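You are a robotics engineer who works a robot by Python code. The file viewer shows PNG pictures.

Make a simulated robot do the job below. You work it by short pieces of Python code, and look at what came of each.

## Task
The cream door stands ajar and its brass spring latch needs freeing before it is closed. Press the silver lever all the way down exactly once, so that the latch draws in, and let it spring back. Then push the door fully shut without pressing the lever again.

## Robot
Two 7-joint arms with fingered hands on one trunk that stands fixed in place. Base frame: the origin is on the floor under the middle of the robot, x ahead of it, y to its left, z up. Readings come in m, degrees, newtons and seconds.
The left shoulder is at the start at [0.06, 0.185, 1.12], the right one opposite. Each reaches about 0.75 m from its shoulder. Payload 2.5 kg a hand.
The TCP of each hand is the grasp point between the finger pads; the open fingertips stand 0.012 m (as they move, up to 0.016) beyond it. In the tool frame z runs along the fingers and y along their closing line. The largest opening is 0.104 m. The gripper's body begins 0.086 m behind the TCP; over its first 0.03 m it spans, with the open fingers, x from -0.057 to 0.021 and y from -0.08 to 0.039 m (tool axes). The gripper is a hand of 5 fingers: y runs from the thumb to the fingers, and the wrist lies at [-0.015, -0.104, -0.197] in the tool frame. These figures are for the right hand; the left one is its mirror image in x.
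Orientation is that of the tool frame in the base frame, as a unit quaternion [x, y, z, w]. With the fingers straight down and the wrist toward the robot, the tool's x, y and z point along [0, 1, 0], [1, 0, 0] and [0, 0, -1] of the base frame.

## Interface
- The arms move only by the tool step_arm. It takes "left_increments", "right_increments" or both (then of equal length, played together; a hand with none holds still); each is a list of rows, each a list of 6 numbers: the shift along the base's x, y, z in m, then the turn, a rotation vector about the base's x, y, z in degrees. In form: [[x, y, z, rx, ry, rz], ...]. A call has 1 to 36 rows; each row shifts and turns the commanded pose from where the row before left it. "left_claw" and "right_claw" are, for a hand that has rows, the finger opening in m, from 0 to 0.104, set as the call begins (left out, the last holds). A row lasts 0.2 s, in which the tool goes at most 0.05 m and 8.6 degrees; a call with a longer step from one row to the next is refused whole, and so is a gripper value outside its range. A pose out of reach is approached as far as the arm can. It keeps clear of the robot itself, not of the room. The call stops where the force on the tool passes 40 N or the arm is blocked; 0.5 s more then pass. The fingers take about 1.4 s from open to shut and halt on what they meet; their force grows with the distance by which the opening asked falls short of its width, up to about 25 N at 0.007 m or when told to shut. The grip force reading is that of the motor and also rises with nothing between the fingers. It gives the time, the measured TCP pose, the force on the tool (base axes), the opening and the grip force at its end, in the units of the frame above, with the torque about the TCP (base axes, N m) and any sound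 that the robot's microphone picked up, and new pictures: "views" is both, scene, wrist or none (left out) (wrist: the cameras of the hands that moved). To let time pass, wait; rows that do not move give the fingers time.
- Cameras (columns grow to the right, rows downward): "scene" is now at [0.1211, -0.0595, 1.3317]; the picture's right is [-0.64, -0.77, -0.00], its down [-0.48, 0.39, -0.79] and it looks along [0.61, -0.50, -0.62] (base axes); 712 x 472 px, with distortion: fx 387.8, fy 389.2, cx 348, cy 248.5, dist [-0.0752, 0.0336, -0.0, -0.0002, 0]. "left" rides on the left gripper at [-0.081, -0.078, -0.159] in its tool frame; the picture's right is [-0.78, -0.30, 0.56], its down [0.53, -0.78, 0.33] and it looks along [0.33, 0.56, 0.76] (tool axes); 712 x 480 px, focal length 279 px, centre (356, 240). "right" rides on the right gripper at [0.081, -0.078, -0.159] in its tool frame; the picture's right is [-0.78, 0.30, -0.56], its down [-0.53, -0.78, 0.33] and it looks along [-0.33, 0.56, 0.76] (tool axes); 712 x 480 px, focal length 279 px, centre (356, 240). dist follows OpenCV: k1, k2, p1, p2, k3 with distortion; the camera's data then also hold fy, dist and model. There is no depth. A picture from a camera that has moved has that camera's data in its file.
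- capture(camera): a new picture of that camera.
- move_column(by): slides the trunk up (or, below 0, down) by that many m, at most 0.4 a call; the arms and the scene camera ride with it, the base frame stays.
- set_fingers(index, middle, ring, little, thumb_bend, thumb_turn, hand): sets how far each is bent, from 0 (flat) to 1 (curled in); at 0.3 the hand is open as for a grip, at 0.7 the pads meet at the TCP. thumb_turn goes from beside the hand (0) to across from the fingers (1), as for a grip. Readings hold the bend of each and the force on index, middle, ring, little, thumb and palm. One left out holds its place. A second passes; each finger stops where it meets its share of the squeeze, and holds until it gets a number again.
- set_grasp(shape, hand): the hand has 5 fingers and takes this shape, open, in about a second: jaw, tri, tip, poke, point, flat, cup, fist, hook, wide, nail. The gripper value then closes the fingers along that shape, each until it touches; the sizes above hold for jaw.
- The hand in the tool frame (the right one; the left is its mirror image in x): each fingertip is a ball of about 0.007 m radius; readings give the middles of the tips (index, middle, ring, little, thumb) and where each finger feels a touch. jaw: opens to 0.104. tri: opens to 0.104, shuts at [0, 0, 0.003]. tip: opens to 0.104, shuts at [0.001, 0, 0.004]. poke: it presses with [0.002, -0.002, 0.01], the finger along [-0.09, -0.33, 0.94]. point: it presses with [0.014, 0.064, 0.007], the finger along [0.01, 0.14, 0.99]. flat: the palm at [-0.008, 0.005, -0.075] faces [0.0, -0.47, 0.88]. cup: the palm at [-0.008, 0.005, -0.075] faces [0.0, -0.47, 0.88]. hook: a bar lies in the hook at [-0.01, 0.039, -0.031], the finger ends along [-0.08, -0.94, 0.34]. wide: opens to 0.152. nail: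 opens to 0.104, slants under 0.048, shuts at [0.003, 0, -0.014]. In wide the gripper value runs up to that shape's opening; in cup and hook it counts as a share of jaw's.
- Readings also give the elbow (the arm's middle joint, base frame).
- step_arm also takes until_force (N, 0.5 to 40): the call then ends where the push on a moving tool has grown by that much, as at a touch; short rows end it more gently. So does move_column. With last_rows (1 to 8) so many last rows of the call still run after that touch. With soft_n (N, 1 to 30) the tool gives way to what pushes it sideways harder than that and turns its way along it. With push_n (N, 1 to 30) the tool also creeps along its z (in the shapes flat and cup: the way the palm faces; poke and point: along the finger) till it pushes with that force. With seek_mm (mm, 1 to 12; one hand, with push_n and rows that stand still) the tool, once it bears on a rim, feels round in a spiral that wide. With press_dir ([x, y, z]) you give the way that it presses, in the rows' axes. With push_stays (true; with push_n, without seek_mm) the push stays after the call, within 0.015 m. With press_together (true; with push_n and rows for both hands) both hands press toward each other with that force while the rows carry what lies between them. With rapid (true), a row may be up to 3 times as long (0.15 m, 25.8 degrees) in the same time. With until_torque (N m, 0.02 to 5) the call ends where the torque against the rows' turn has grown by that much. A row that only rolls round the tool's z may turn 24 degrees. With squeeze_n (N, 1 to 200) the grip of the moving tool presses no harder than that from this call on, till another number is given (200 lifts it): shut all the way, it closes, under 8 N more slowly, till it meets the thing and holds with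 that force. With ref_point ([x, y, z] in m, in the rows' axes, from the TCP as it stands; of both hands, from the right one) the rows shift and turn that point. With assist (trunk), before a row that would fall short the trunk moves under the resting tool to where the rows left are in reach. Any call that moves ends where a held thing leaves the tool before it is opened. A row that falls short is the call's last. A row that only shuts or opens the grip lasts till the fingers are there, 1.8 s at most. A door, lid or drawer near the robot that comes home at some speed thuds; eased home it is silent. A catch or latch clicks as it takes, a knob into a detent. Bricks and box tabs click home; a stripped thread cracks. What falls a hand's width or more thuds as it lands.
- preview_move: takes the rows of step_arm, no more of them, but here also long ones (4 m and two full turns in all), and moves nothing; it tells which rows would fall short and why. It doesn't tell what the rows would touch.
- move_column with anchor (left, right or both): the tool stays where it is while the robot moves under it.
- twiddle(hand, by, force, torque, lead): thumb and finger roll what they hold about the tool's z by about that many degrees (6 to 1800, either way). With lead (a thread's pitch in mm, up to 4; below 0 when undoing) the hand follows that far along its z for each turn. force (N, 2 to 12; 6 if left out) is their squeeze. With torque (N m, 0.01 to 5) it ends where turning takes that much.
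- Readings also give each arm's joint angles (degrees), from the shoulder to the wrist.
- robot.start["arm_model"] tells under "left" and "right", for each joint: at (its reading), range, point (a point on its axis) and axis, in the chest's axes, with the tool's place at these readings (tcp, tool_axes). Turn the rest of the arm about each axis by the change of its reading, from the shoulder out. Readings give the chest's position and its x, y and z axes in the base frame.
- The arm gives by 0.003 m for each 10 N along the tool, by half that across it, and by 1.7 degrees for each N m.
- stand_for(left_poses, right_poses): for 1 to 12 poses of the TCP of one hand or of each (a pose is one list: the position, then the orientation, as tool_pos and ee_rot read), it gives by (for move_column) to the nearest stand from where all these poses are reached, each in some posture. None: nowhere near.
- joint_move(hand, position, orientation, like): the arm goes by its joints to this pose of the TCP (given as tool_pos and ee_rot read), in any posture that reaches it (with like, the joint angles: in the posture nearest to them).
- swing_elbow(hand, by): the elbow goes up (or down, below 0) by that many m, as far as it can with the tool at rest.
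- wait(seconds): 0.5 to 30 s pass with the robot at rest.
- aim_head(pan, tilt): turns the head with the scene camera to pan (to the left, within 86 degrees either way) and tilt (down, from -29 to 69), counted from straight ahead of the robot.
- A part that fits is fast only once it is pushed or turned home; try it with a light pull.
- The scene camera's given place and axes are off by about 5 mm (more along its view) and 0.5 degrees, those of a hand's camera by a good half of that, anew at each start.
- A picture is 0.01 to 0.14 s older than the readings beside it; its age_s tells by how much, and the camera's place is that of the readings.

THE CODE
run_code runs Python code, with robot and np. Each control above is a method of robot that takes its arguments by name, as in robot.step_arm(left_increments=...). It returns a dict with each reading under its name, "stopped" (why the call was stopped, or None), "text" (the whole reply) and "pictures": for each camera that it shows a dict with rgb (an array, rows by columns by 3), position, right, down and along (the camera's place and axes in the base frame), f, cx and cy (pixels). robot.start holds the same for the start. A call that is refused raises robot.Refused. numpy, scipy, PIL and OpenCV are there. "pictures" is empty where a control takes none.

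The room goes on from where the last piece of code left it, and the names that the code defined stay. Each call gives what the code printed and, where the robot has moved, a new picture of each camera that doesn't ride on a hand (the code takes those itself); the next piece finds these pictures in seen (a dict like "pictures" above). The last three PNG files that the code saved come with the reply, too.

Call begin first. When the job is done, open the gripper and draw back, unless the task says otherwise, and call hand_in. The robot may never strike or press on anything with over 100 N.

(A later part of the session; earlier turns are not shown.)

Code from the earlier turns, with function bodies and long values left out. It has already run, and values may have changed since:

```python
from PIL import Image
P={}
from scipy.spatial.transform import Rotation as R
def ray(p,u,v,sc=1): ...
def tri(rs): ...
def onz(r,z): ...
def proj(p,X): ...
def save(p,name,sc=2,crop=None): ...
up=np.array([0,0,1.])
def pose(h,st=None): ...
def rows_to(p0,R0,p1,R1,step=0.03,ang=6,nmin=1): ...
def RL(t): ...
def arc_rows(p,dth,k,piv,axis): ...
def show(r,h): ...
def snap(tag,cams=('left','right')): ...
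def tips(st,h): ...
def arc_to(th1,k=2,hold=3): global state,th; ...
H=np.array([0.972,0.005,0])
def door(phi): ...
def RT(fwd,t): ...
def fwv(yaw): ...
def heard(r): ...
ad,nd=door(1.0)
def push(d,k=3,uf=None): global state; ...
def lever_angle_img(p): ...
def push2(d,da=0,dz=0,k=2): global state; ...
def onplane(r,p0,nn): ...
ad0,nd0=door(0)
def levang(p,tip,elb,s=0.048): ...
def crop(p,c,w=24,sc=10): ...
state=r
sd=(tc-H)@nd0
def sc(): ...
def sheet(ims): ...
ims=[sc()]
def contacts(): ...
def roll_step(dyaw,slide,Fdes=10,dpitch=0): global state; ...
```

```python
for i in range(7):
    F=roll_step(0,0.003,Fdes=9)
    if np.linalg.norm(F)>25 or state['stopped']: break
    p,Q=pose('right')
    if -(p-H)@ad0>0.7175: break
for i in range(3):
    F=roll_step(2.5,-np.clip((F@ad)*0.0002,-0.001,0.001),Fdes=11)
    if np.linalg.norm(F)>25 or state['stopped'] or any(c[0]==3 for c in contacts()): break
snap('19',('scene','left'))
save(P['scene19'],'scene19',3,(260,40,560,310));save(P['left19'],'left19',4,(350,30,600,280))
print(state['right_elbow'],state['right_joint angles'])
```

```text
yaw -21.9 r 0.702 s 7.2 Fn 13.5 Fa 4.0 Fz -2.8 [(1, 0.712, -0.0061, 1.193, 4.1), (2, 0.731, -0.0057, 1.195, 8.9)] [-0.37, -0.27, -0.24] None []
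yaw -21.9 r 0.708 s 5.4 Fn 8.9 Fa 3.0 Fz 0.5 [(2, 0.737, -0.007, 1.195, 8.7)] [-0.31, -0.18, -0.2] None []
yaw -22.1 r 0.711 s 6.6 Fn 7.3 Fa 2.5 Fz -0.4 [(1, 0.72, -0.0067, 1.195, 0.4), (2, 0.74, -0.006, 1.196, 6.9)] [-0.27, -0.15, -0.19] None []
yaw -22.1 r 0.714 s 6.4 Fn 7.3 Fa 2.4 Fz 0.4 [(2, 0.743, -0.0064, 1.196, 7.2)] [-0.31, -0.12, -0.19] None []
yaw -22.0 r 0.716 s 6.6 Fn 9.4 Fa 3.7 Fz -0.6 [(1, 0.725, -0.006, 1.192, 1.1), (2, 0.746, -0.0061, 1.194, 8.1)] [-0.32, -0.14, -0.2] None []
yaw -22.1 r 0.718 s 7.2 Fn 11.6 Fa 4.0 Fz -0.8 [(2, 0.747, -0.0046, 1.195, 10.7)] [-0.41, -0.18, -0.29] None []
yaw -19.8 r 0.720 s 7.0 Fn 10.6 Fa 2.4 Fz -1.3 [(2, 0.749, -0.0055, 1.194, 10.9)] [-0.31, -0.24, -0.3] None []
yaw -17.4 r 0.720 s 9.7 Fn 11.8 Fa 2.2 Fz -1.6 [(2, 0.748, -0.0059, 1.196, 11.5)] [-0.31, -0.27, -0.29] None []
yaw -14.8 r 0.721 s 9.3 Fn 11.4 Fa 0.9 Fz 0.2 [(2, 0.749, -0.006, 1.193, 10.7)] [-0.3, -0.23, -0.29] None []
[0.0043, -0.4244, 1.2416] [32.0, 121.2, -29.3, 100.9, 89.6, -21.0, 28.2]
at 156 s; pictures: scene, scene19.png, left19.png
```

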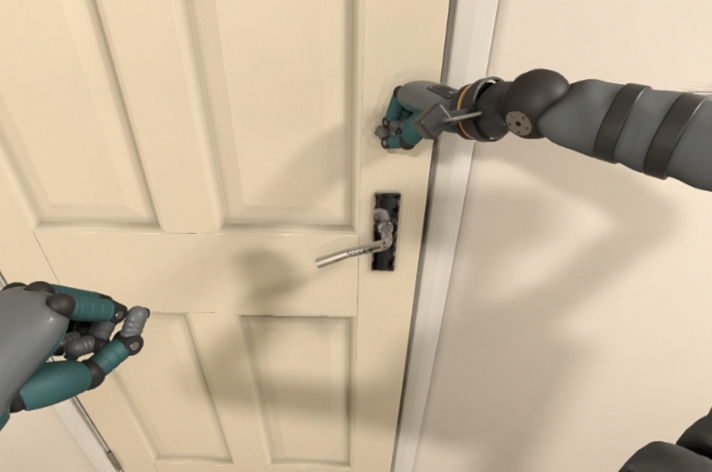

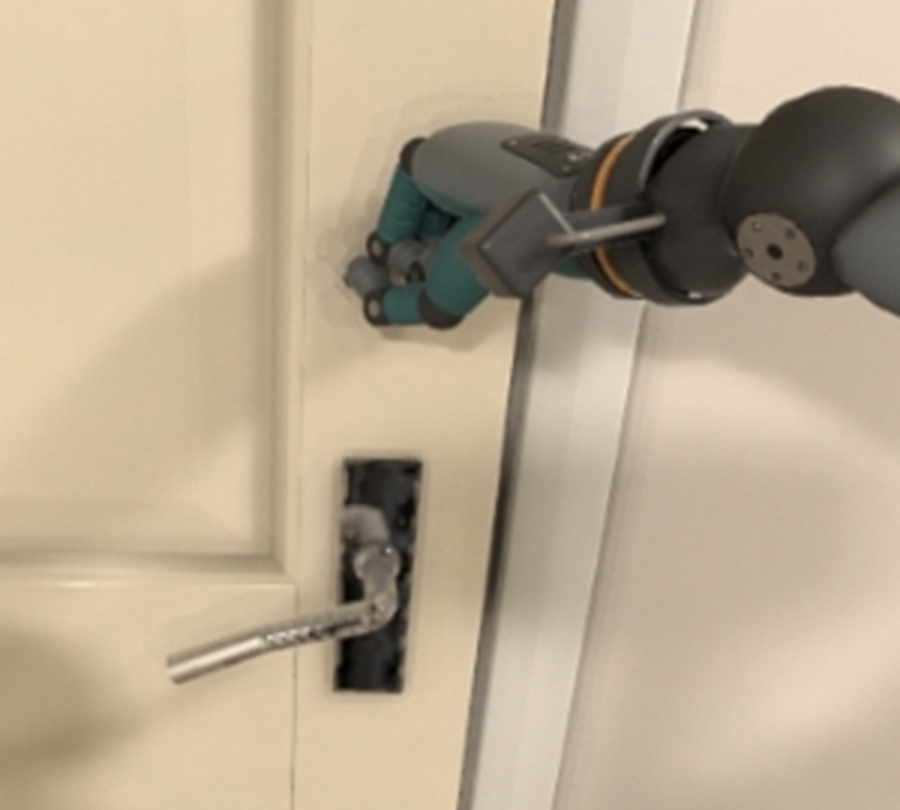

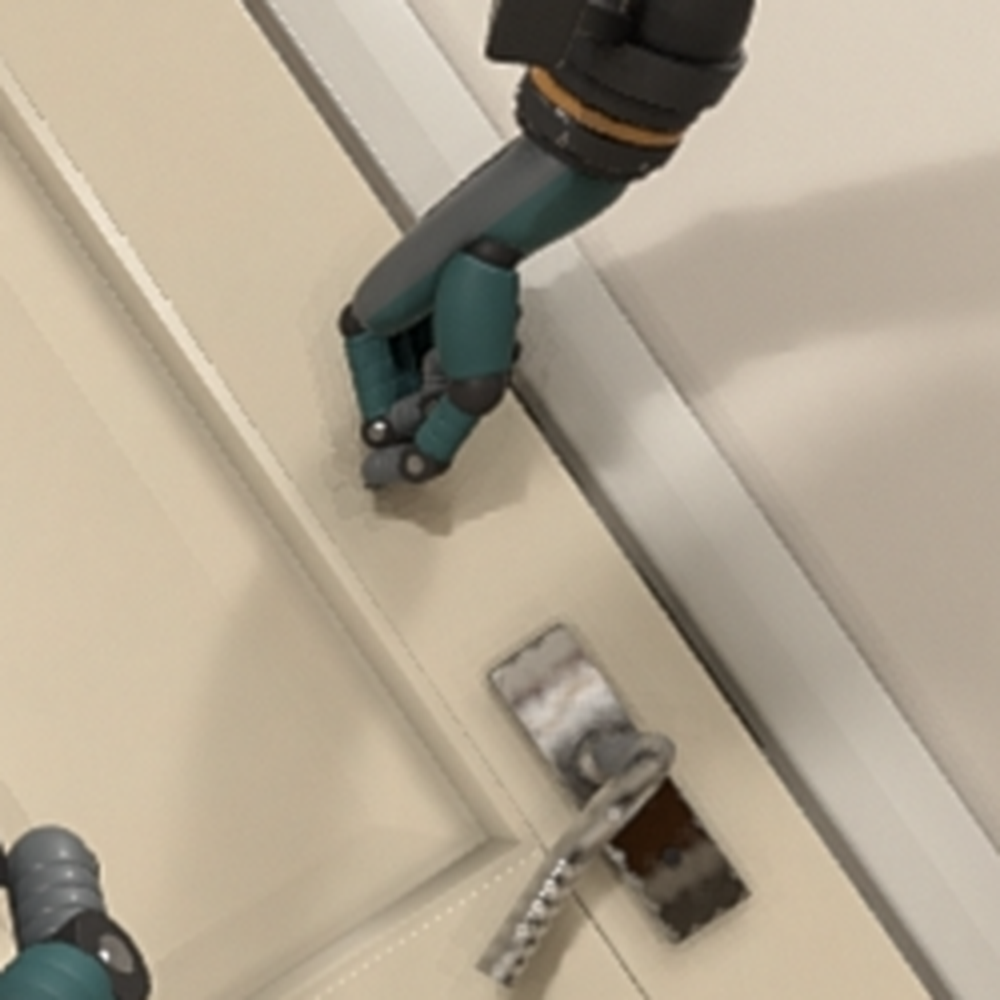

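```python
ims=[]
F=np.array(state['right_mean force'])
for i in range(22):
    m=np.linalg.norm(F)
    d=0.002 if m<27 else (0.001 if m<35 else 0.0005)
    F=push2(d,np.clip((F@ad)*0.00015,-0.001,0.001),np.clip(F[2]*0.00015,-0.001,0.001))
    if np.linalg.norm(F)>30: ims.append(sc())
    if np.linalg.norm(F)>37.8 or state['stopped'] or 'heard' in state['text']: break
print([(i,round(float(-(x-H)@ad0),3),round(float((x-H)@nd0),4),ff) for i,x,ff in contacts()])
if ims: sheet(ims[-12:])
```

```text
s 9.2 Fn 12.9 Fa 0.6 Fz -0.5 |F| 13.0 [0.0, 0.1, 13.2, 0.0, 0.0, 0.0] None []
s 8.6 Fn 16.6 Fa 1.0 Fz -1.6 |F| 16.7 [0.1, 0.1, 16.3, 0.6, 0.0, 0.0] None []
s 9.5 Fn 22.4 Fa 2.5 Fz -1.9 |F| 22.6 [0.0, 0.0, 22.7, 0.1, 0.1, 0.0] None []
s 10.4 Fn 27.4 Fa 2.5 Fz -3.0 |F| 27.7 [0.0, 0.0, 27.6, 0.0, 0.1, 0.0] None []
s 9.4 Fn 30.5 Fa 0.2 Fz -3.7 |F| 30.7 [0.0, 0.1, 31.2, 0.0, 0.0, 0.0] None []
s 9.4 Fn 32.6 Fa 0.4 Fz -4.0 |F| 32.9 [0.0, 0.0, 32.5, 0.0, 0.0, 0.1] None []
s 8.8 Fn 36.7 Fa -0.0 Fz -3.4 |F| 36.8 [0.0, 0.0, 36.4, 0.0, 0.0, 0.1] None []
s 8.8 Fn 36.4 Fa -0.9 Fz -3.0 |F| 36.5 [0.0, 0.0, 36.5, 0.1, 0.0, 0.0] None []
s 7.3 Fn 37.9 Fa -0.1 Fz -2.5 |F| 38.0 [0.1, 0.0, 37.9, 0.0, 0.0, 0.0] None []
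[(2, 0.747, -0.0065, 37.9)]
at 167 s; pictures: scene, cmp.png
```

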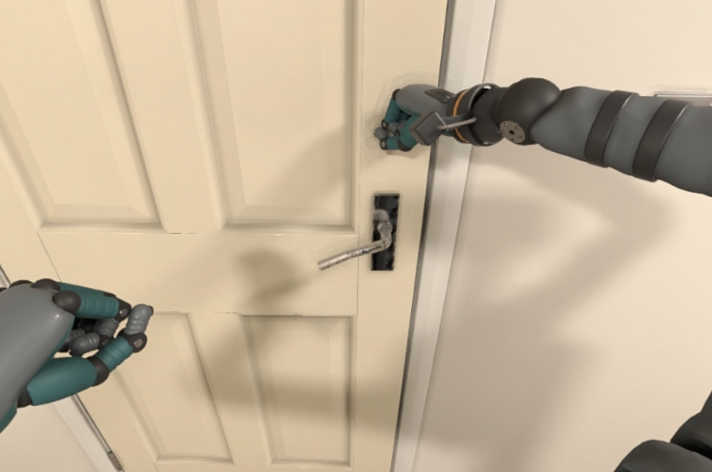

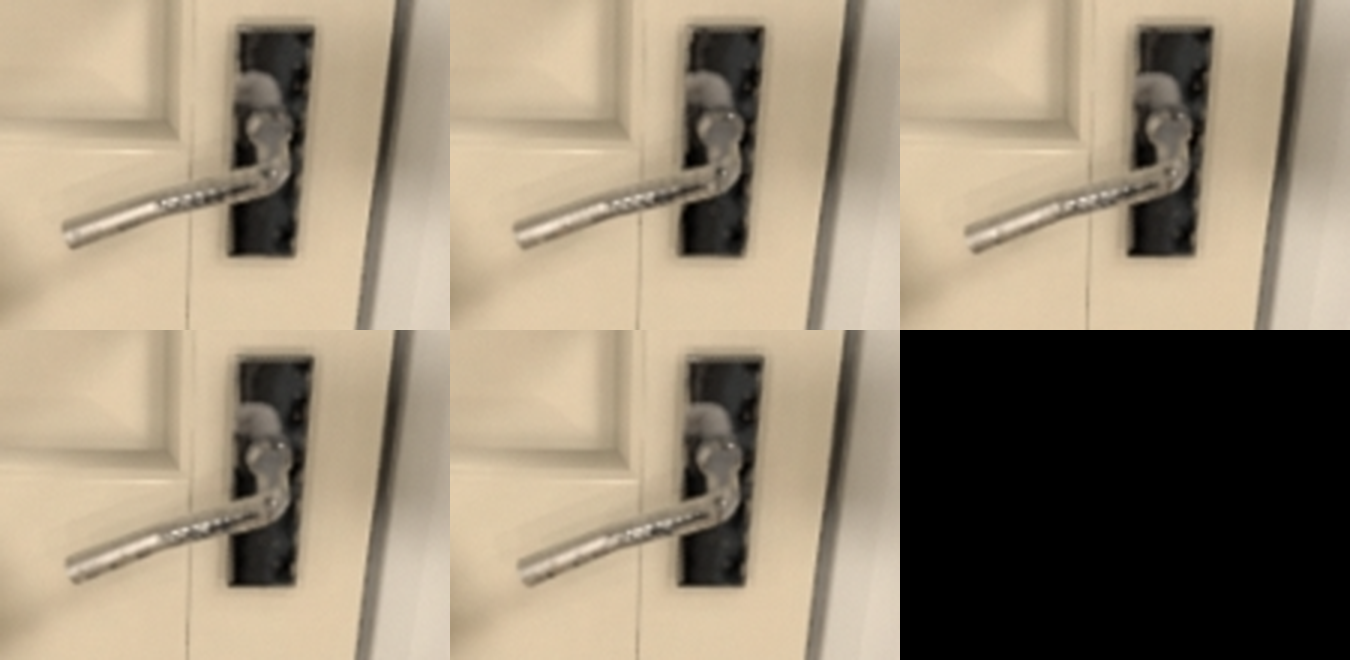

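```python
P['s20']=seen['scene']
print('now',levang(P['s20'],(319,267),(386,243)))
r=robot.aim_head(pan=-40,tilt=-29); P['hG']=r['pictures']['scene']; print(r['right_contact_force'],r['stopped']); heard(r)
def strip(p): return np.array(Image.fromarray(p['rgb'][110:180,50:480]).resize((1505,420),Image.BICUBIC))
Image.fromarray(np.vstack([strip(P['hE']),strip(P['hG'])])).save('top.png')
def gap(p,cols):
    g=p['rgb'].astype(float); out=[]
    for c in cols:
        y0=int(round(165+(c-75)*(137-165)/(440-75)))
        col=g[y0-10:y0+10,c-3:c+4].mean(1)
        print(c,y0-10,np.round(col[:,2]).astype(int))
gap(P['hE'],(90,250,430));gap(P['hG'],(90,250,430))
r=robot.aim_head(pan=-45,tilt=33); print(r['right_contact_force'],r['stopped']); heard(r); state=r
```

```text
now (np.float64(24.499147629052516), np.float64(0.11815966528896389))
[-26.5, 27.6, -1.9] None
[]
90 154 [157 157 157 158 158 151 121  90  76  95 117  94  71 115 136 137 139 141
 141 141]
250 142 [162 162 163 165 165 145 106  73  64  63 100 139 142 141 142 143 142 144
 144 144]
430 128 [160 159 158 158 155 154 154 153 133  91 112 148 149 147 148 148 149 148
 149 149]
90 154 [157 158 158 156 156 156 156 157 157 157 157 149 118  88  74 101 113  86
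  72 118]
250 142 [157 157 157 158 159 160 160 162 162 164 166 162 133  87  72  74  87 101
 125 137]
430 128 [160 161 161 161 162 161 160 159 160 161 162 162 161 161 160 146 108  72
  53  74]
[-26.1, 27.2, -2.7] None
[]
at 171 s; pictures: scene, top.png
```

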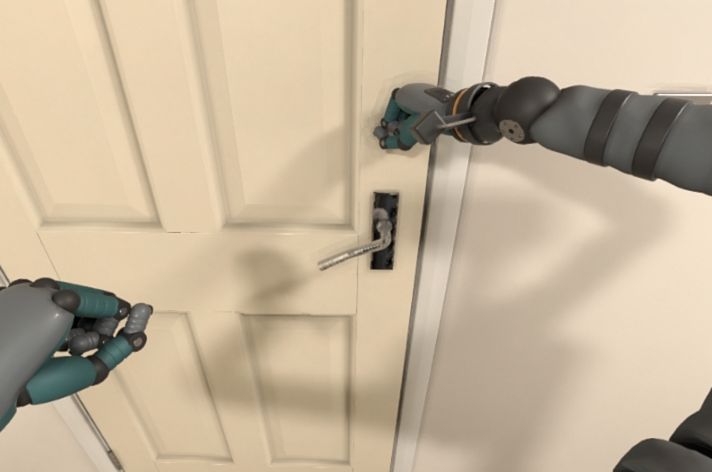

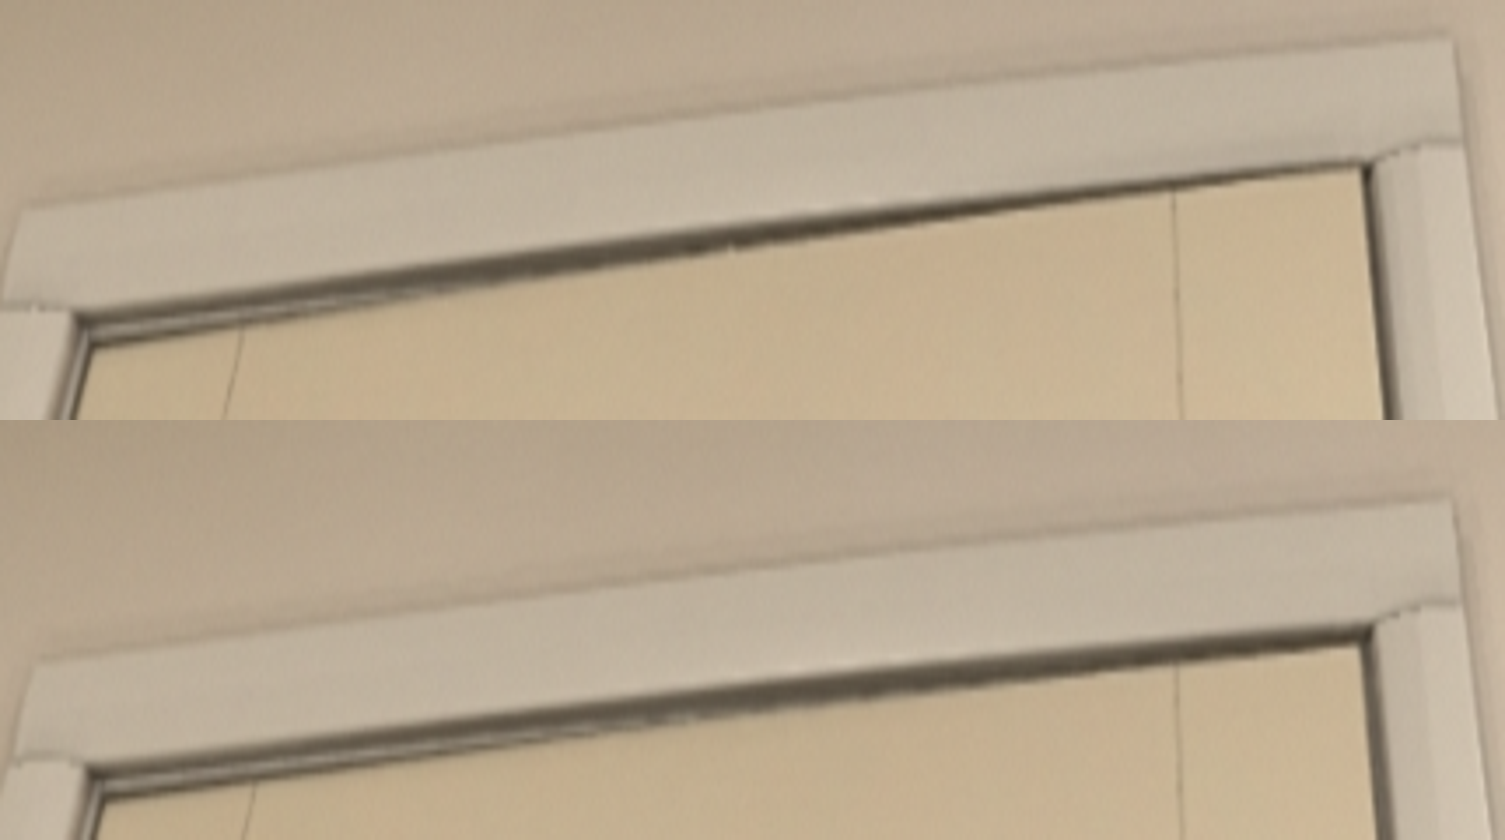

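```python
state=robot.step_arm(right_increments=[list(map(float,np.r_[-nd*0.004,0,0,0]))]+[[0]*6]*3)
print(state['text'])
p,Q=pose('right');print('s',(p-H)@nd0, [(i,round(float(-(x-H)@ad0),3),round(float((x-H)@nd0),4),ff) for i,x,ff in contacts()])
snap('21',('scene','left'))
save(P['scene21'],'scene21',3,(260,40,560,310));save(P['left21'],'left21',4,(350,30,600,280))
```

```text
time_s: 171.4
left_tool_pos: [0.4183, -0.1077, 1.0983]
left_ee_rot: [0.863, 0.201, 0.105, 0.451]
left_contact_force: [0.2, 0.7, 0.0]
left_torque: [0.02, 0.0, 0.02]
left_grip_width: 0.0
left_grasp_force: 0.0
left_shape: fist
left_bend: [1.0, 1.0, 1.0, 1.0, 0.85, 0.85]
left_finger forces: [0.0, 0.1, 0.1, 0.0, 0.0, 0.0]
left_fingertips: [[-0.0059, -0.0058, -0.0575], [0.0099, -0.0075, -0.0576], [0.0247, -0.0098, -0.063], [0.0369, -0.0099, -0.0672], [-0.0197, 0.0181, -0.0185]]
left_joint angles: [94.3, 40.5, -93.2, 122.4, -9.9, -18.5, 102.4]
left_elbow: [0.2798, 0.3459, 1.1336]
right_tool_pos: [0.4615, -0.5055, 1.1538]
right_ee_rot: [0.752, 0.573, 0.185, 0.268]
right_contact_force: [-13.2, 13.8, -5.3]
right_torque: [-0.39, -0.57, -0.48]
right_grip_width: 0.0
right_grasp_force: 0.1
right_shape: fist
right_bend: [1.0, 1.0, 0.97, 1.0, 0.86, 0.85]
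right_finger forces: [0.1, 0.0, 18.9, 0.0, 0.1, 0.0]
right_fingertips: [[0.0055, -0.0056, -0.0583], [-0.01, -0.0074, -0.0572], [-0.0252, -0.0068, -0.0585], [-0.0372, -0.0101, -0.0671], [0.0189, 0.0178, -0.0199]]
right_touch: [-, -, [-0.0329, 0.0279, -0.0319], -, -]
right_joint angles: [29.8, 121.0, -29.9, 100.5, 80.2, -17.5, 36.5]
right_elbow: [0.0115, -0.422, 1.2389]
right joints allow a turn about the tool's z of: [0.0, 0.0]
trunk travel left (down, up): [-0.674, 0.176]
chest position: [-0.0011, 0.0024, 1.119]
chest axes: [[1.0, 0.0004, 0.0004], [-0.0004, 1.0, -0.002], [-0.0004, 0.002, 1.0]]
head pan, tilt: [-45.0, 33.1]
heard: click, thud
stops so far: 1, the hardest at 42 N
stopped in row 2 (right hand): the force on the tool passed its limit at 42 N (the readings are from after the stop); the commanded pose is now the measured one
s -3.578732632751838e-17 [(2, 0.748, -0.0174, 18.9)]
at 171 s; hardest force stop 42 N; pictures: scene, scene21.png, left21.png
```

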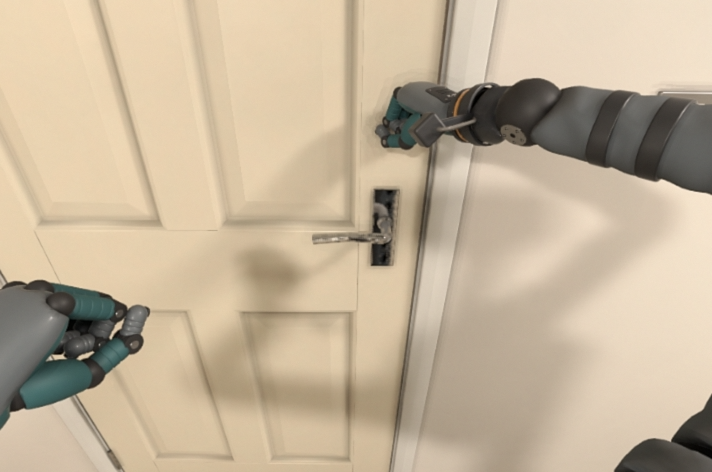

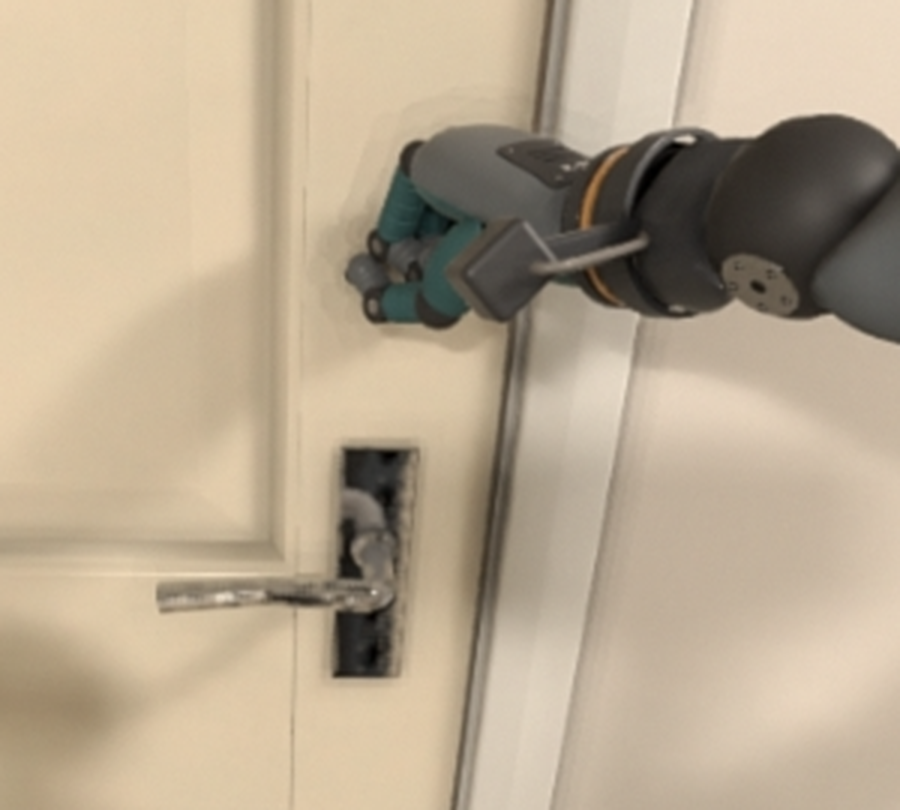

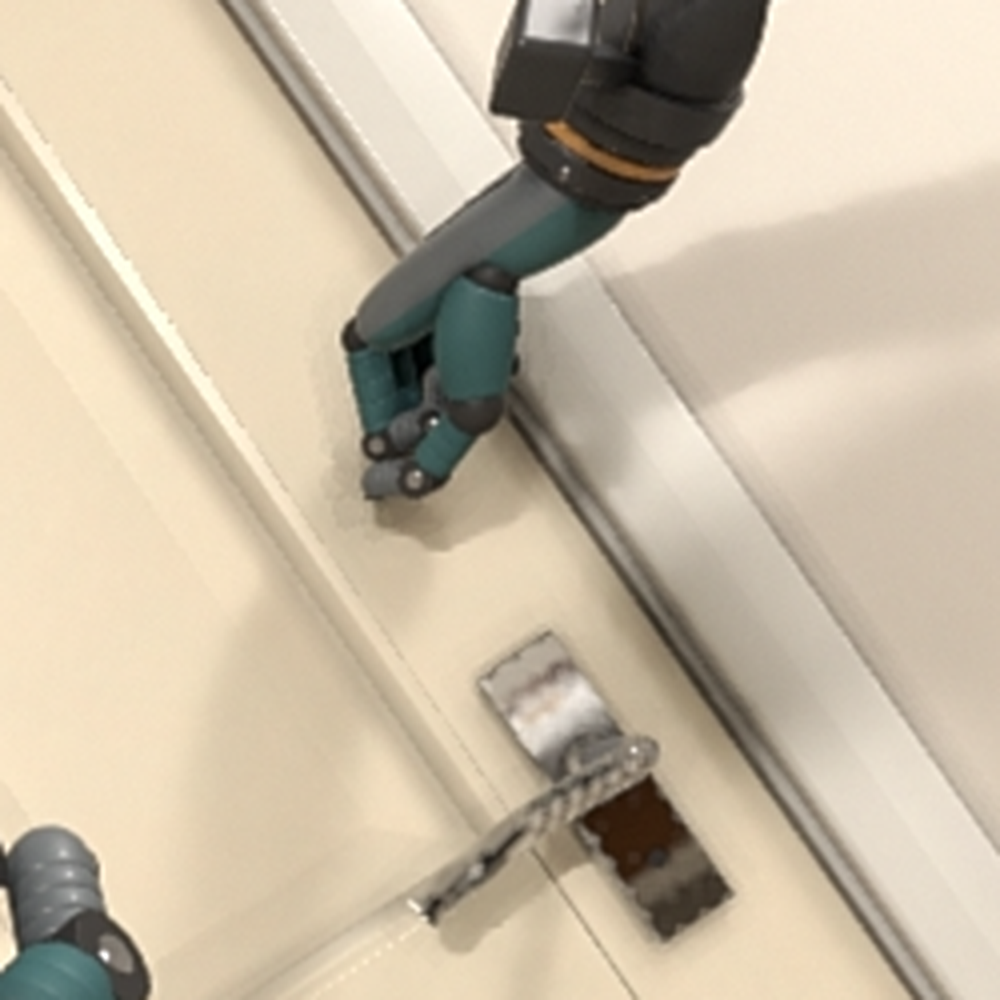

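```python
rows=[list(map(float,np.r_[nd*0.004,0,0,0]))]*4+[list(map(float,np.r_[nd*0.015+np.array([-0.006,0,0.003]),0,0,0]))]*7
pv=robot.preview_move(right_increments=rows)['text'];print(pv)
if 'every row' not in pv: rows=rows[:8]
state=robot.step_arm(right_increments=rows); show(state,'right'); heard(state)
p,Q=pose('right');print('s',(p-H)@nd0)
if (p-H)@nd0>0.11:
    state=robot.set_grasp(shape='jaw',hand='right'); show(state,'right')
state=robot.set_grasp(shape='jaw',hand='left'); show(state,'left')
print((tips(state,'right')-H)@nd0,(tips(state,'left')-H)@nd0,state['left_grip_width'],state['right_grip_width'])
state=robot.wait(seconds=3);heard(state)
r=robot.aim_head(pan=-40,tilt=-29); P['hH']=r['pictures']['scene']
Image.fromarray(np.vstack([strip(P['hG']),strip(P['hH'])])).save('top.png')
r=robot.aim_head(pan=-45,tilt=38); P['hI']=r['pictures']['scene']; save(P['hI'],'hI',2); state=r
snap('22',('left',)); save(P['left22'],'left22',1.5)
```

```text
every row is in reach
right fingertips at the last pose, as now bent (base frame): [[0.303, -0.406, 1.217], [0.298, -0.42, 1.215], [0.294, -0.435, 1.216], [0.283, -0.444, 1.222], [0.347, -0.404, 1.2]]
t 174.1 stopped None | pos [0.3374, -0.4225, 1.1723] q [0.752, 0.578, 0.185, 0.258] F [-0.4, 0.8, -0.3] T [-0.01, 0.0, 0.02] ff [0.0, 0.1, 0.0, 0.1, 0.0, 0.1] J [68.5, 137.3, -42.7, 130.3, 89.4, -34.3, 33.4] elb [-0.1112, -0.3807, 1.1989] []
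[]
s 0.14644181438373394
t 175.0 stopped None | pos [0.3379, -0.4227, 1.1722] q [0.752, 0.578, 0.185, 0.257] F [-0.3, -0.2, 0.6] T [0.01, 0.02, -0.01] ff [0.1, 0.0, 0.0, 0.0, 0.0, 0.1] J [68.4, 137.2, -42.6, 130.2, 89.6, -34.3, 33.3] elb [-0.1098, -0.3768, 1.2013] []
t 176.2 stopped None | pos [0.4205, -0.1117, 1.097] q [0.865, 0.201, 0.105, 0.448] F [-0.4, -0.7, 0.0] T [0.04, 0.01, 0.02] ff [0.0, 0.0, 0.1, 0.1, 0.0, 0.0] J [94.4, 40.6, -93.2, 122.6, -9.8, -18.5, 102.4] elb [0.2779, 0.3444, 1.1348] []
[0.1067 0.0974 0.0924 0.0961 0.1859] [0.2777 0.2743 0.2675 0.2778 0.3366] 0.0915 0.0945
[]
at 186 s; pictures: scene, top.png, hI.png, left22.png
```

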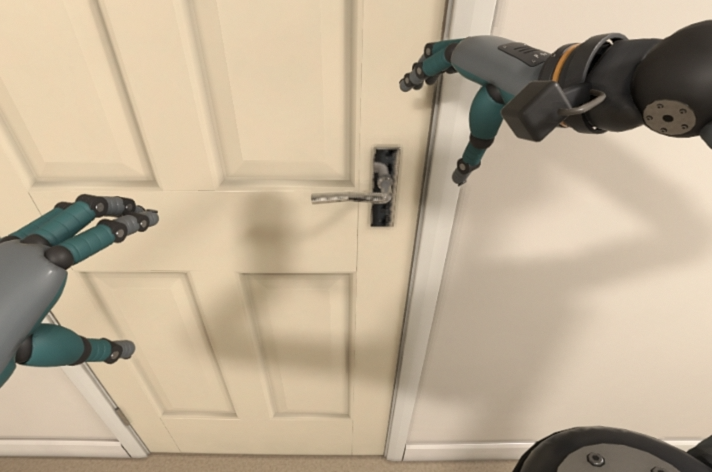

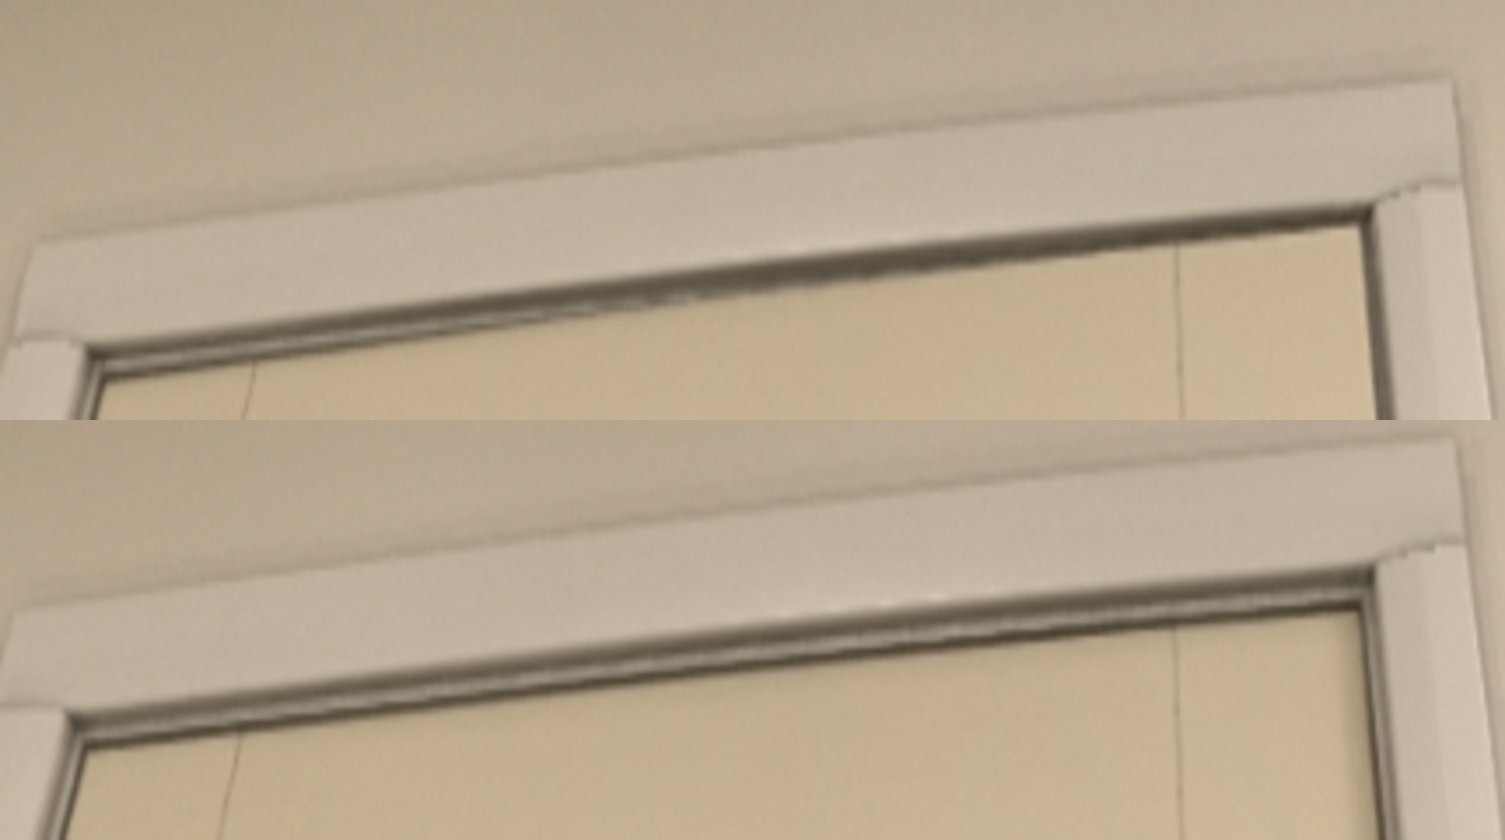

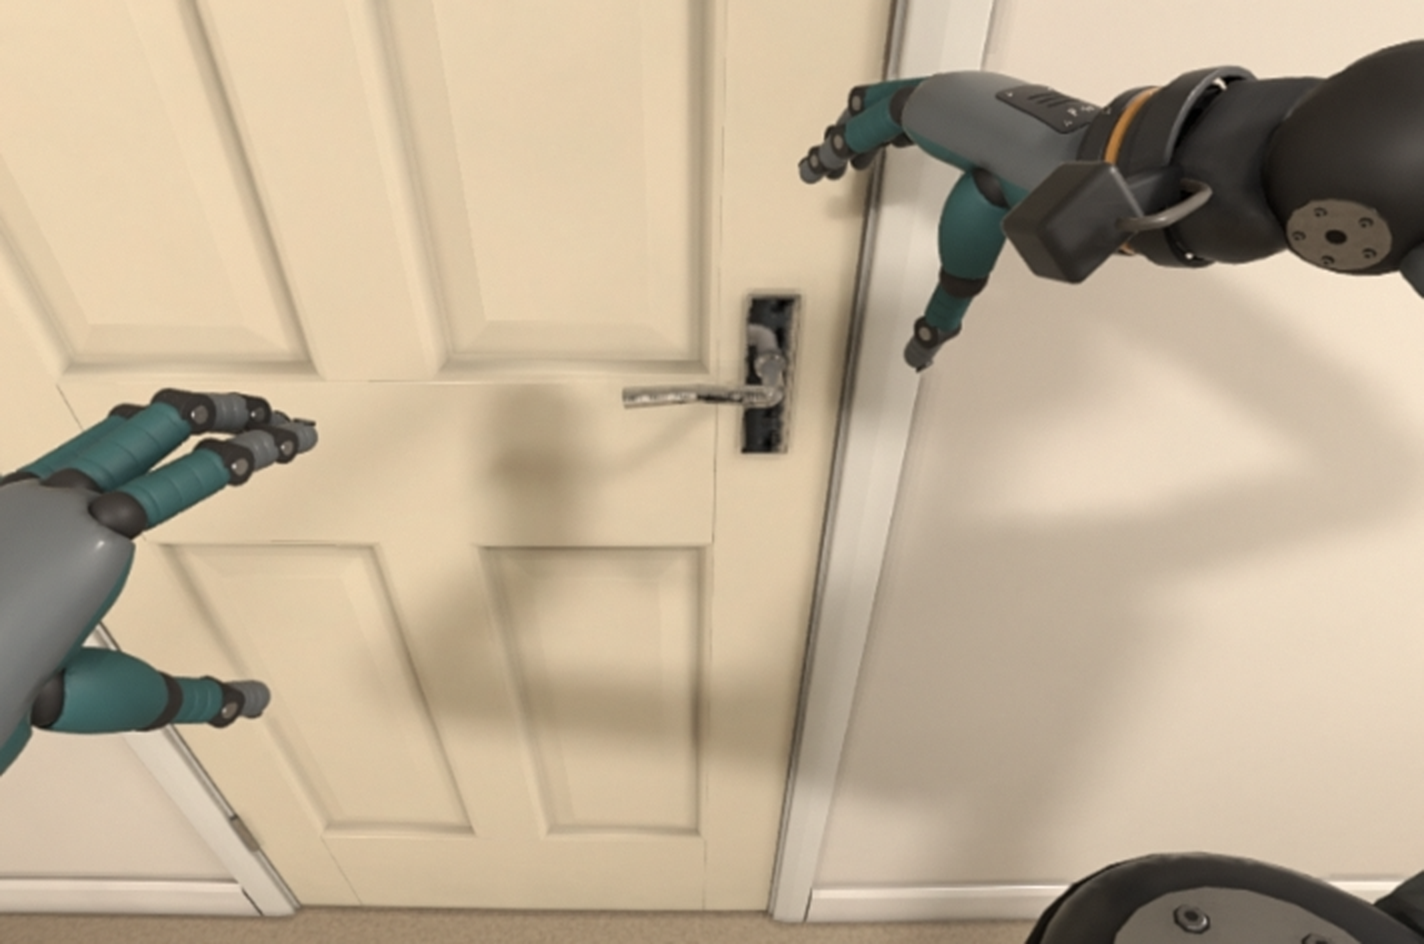

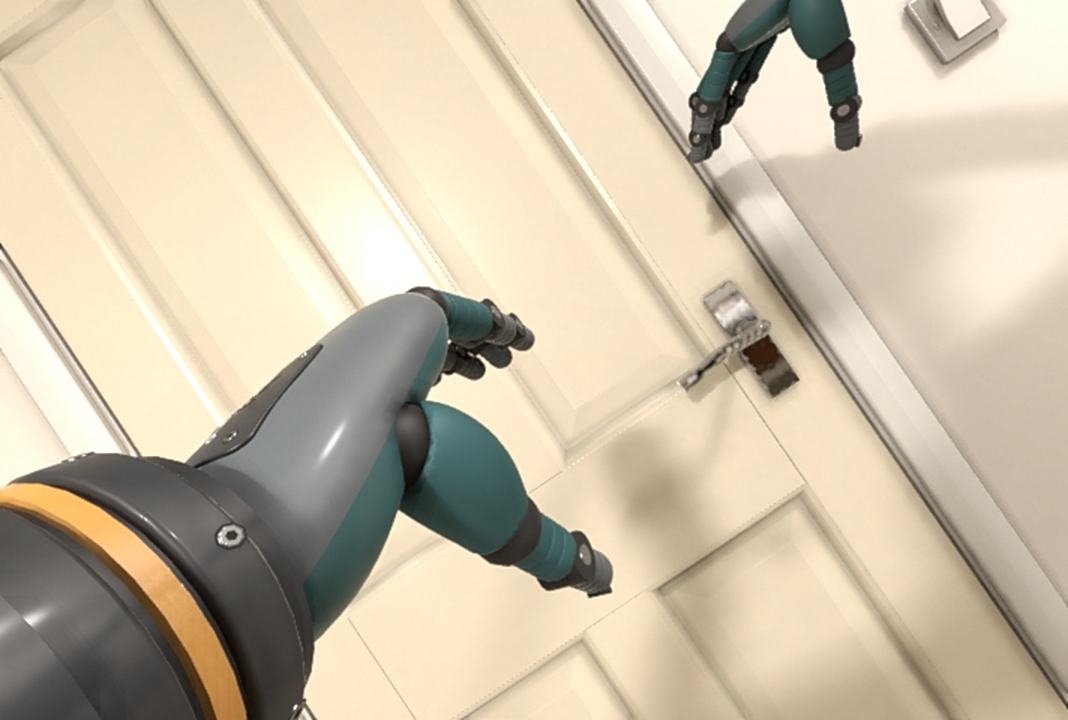

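Request:
hand_in()

```text
Handed in.
```

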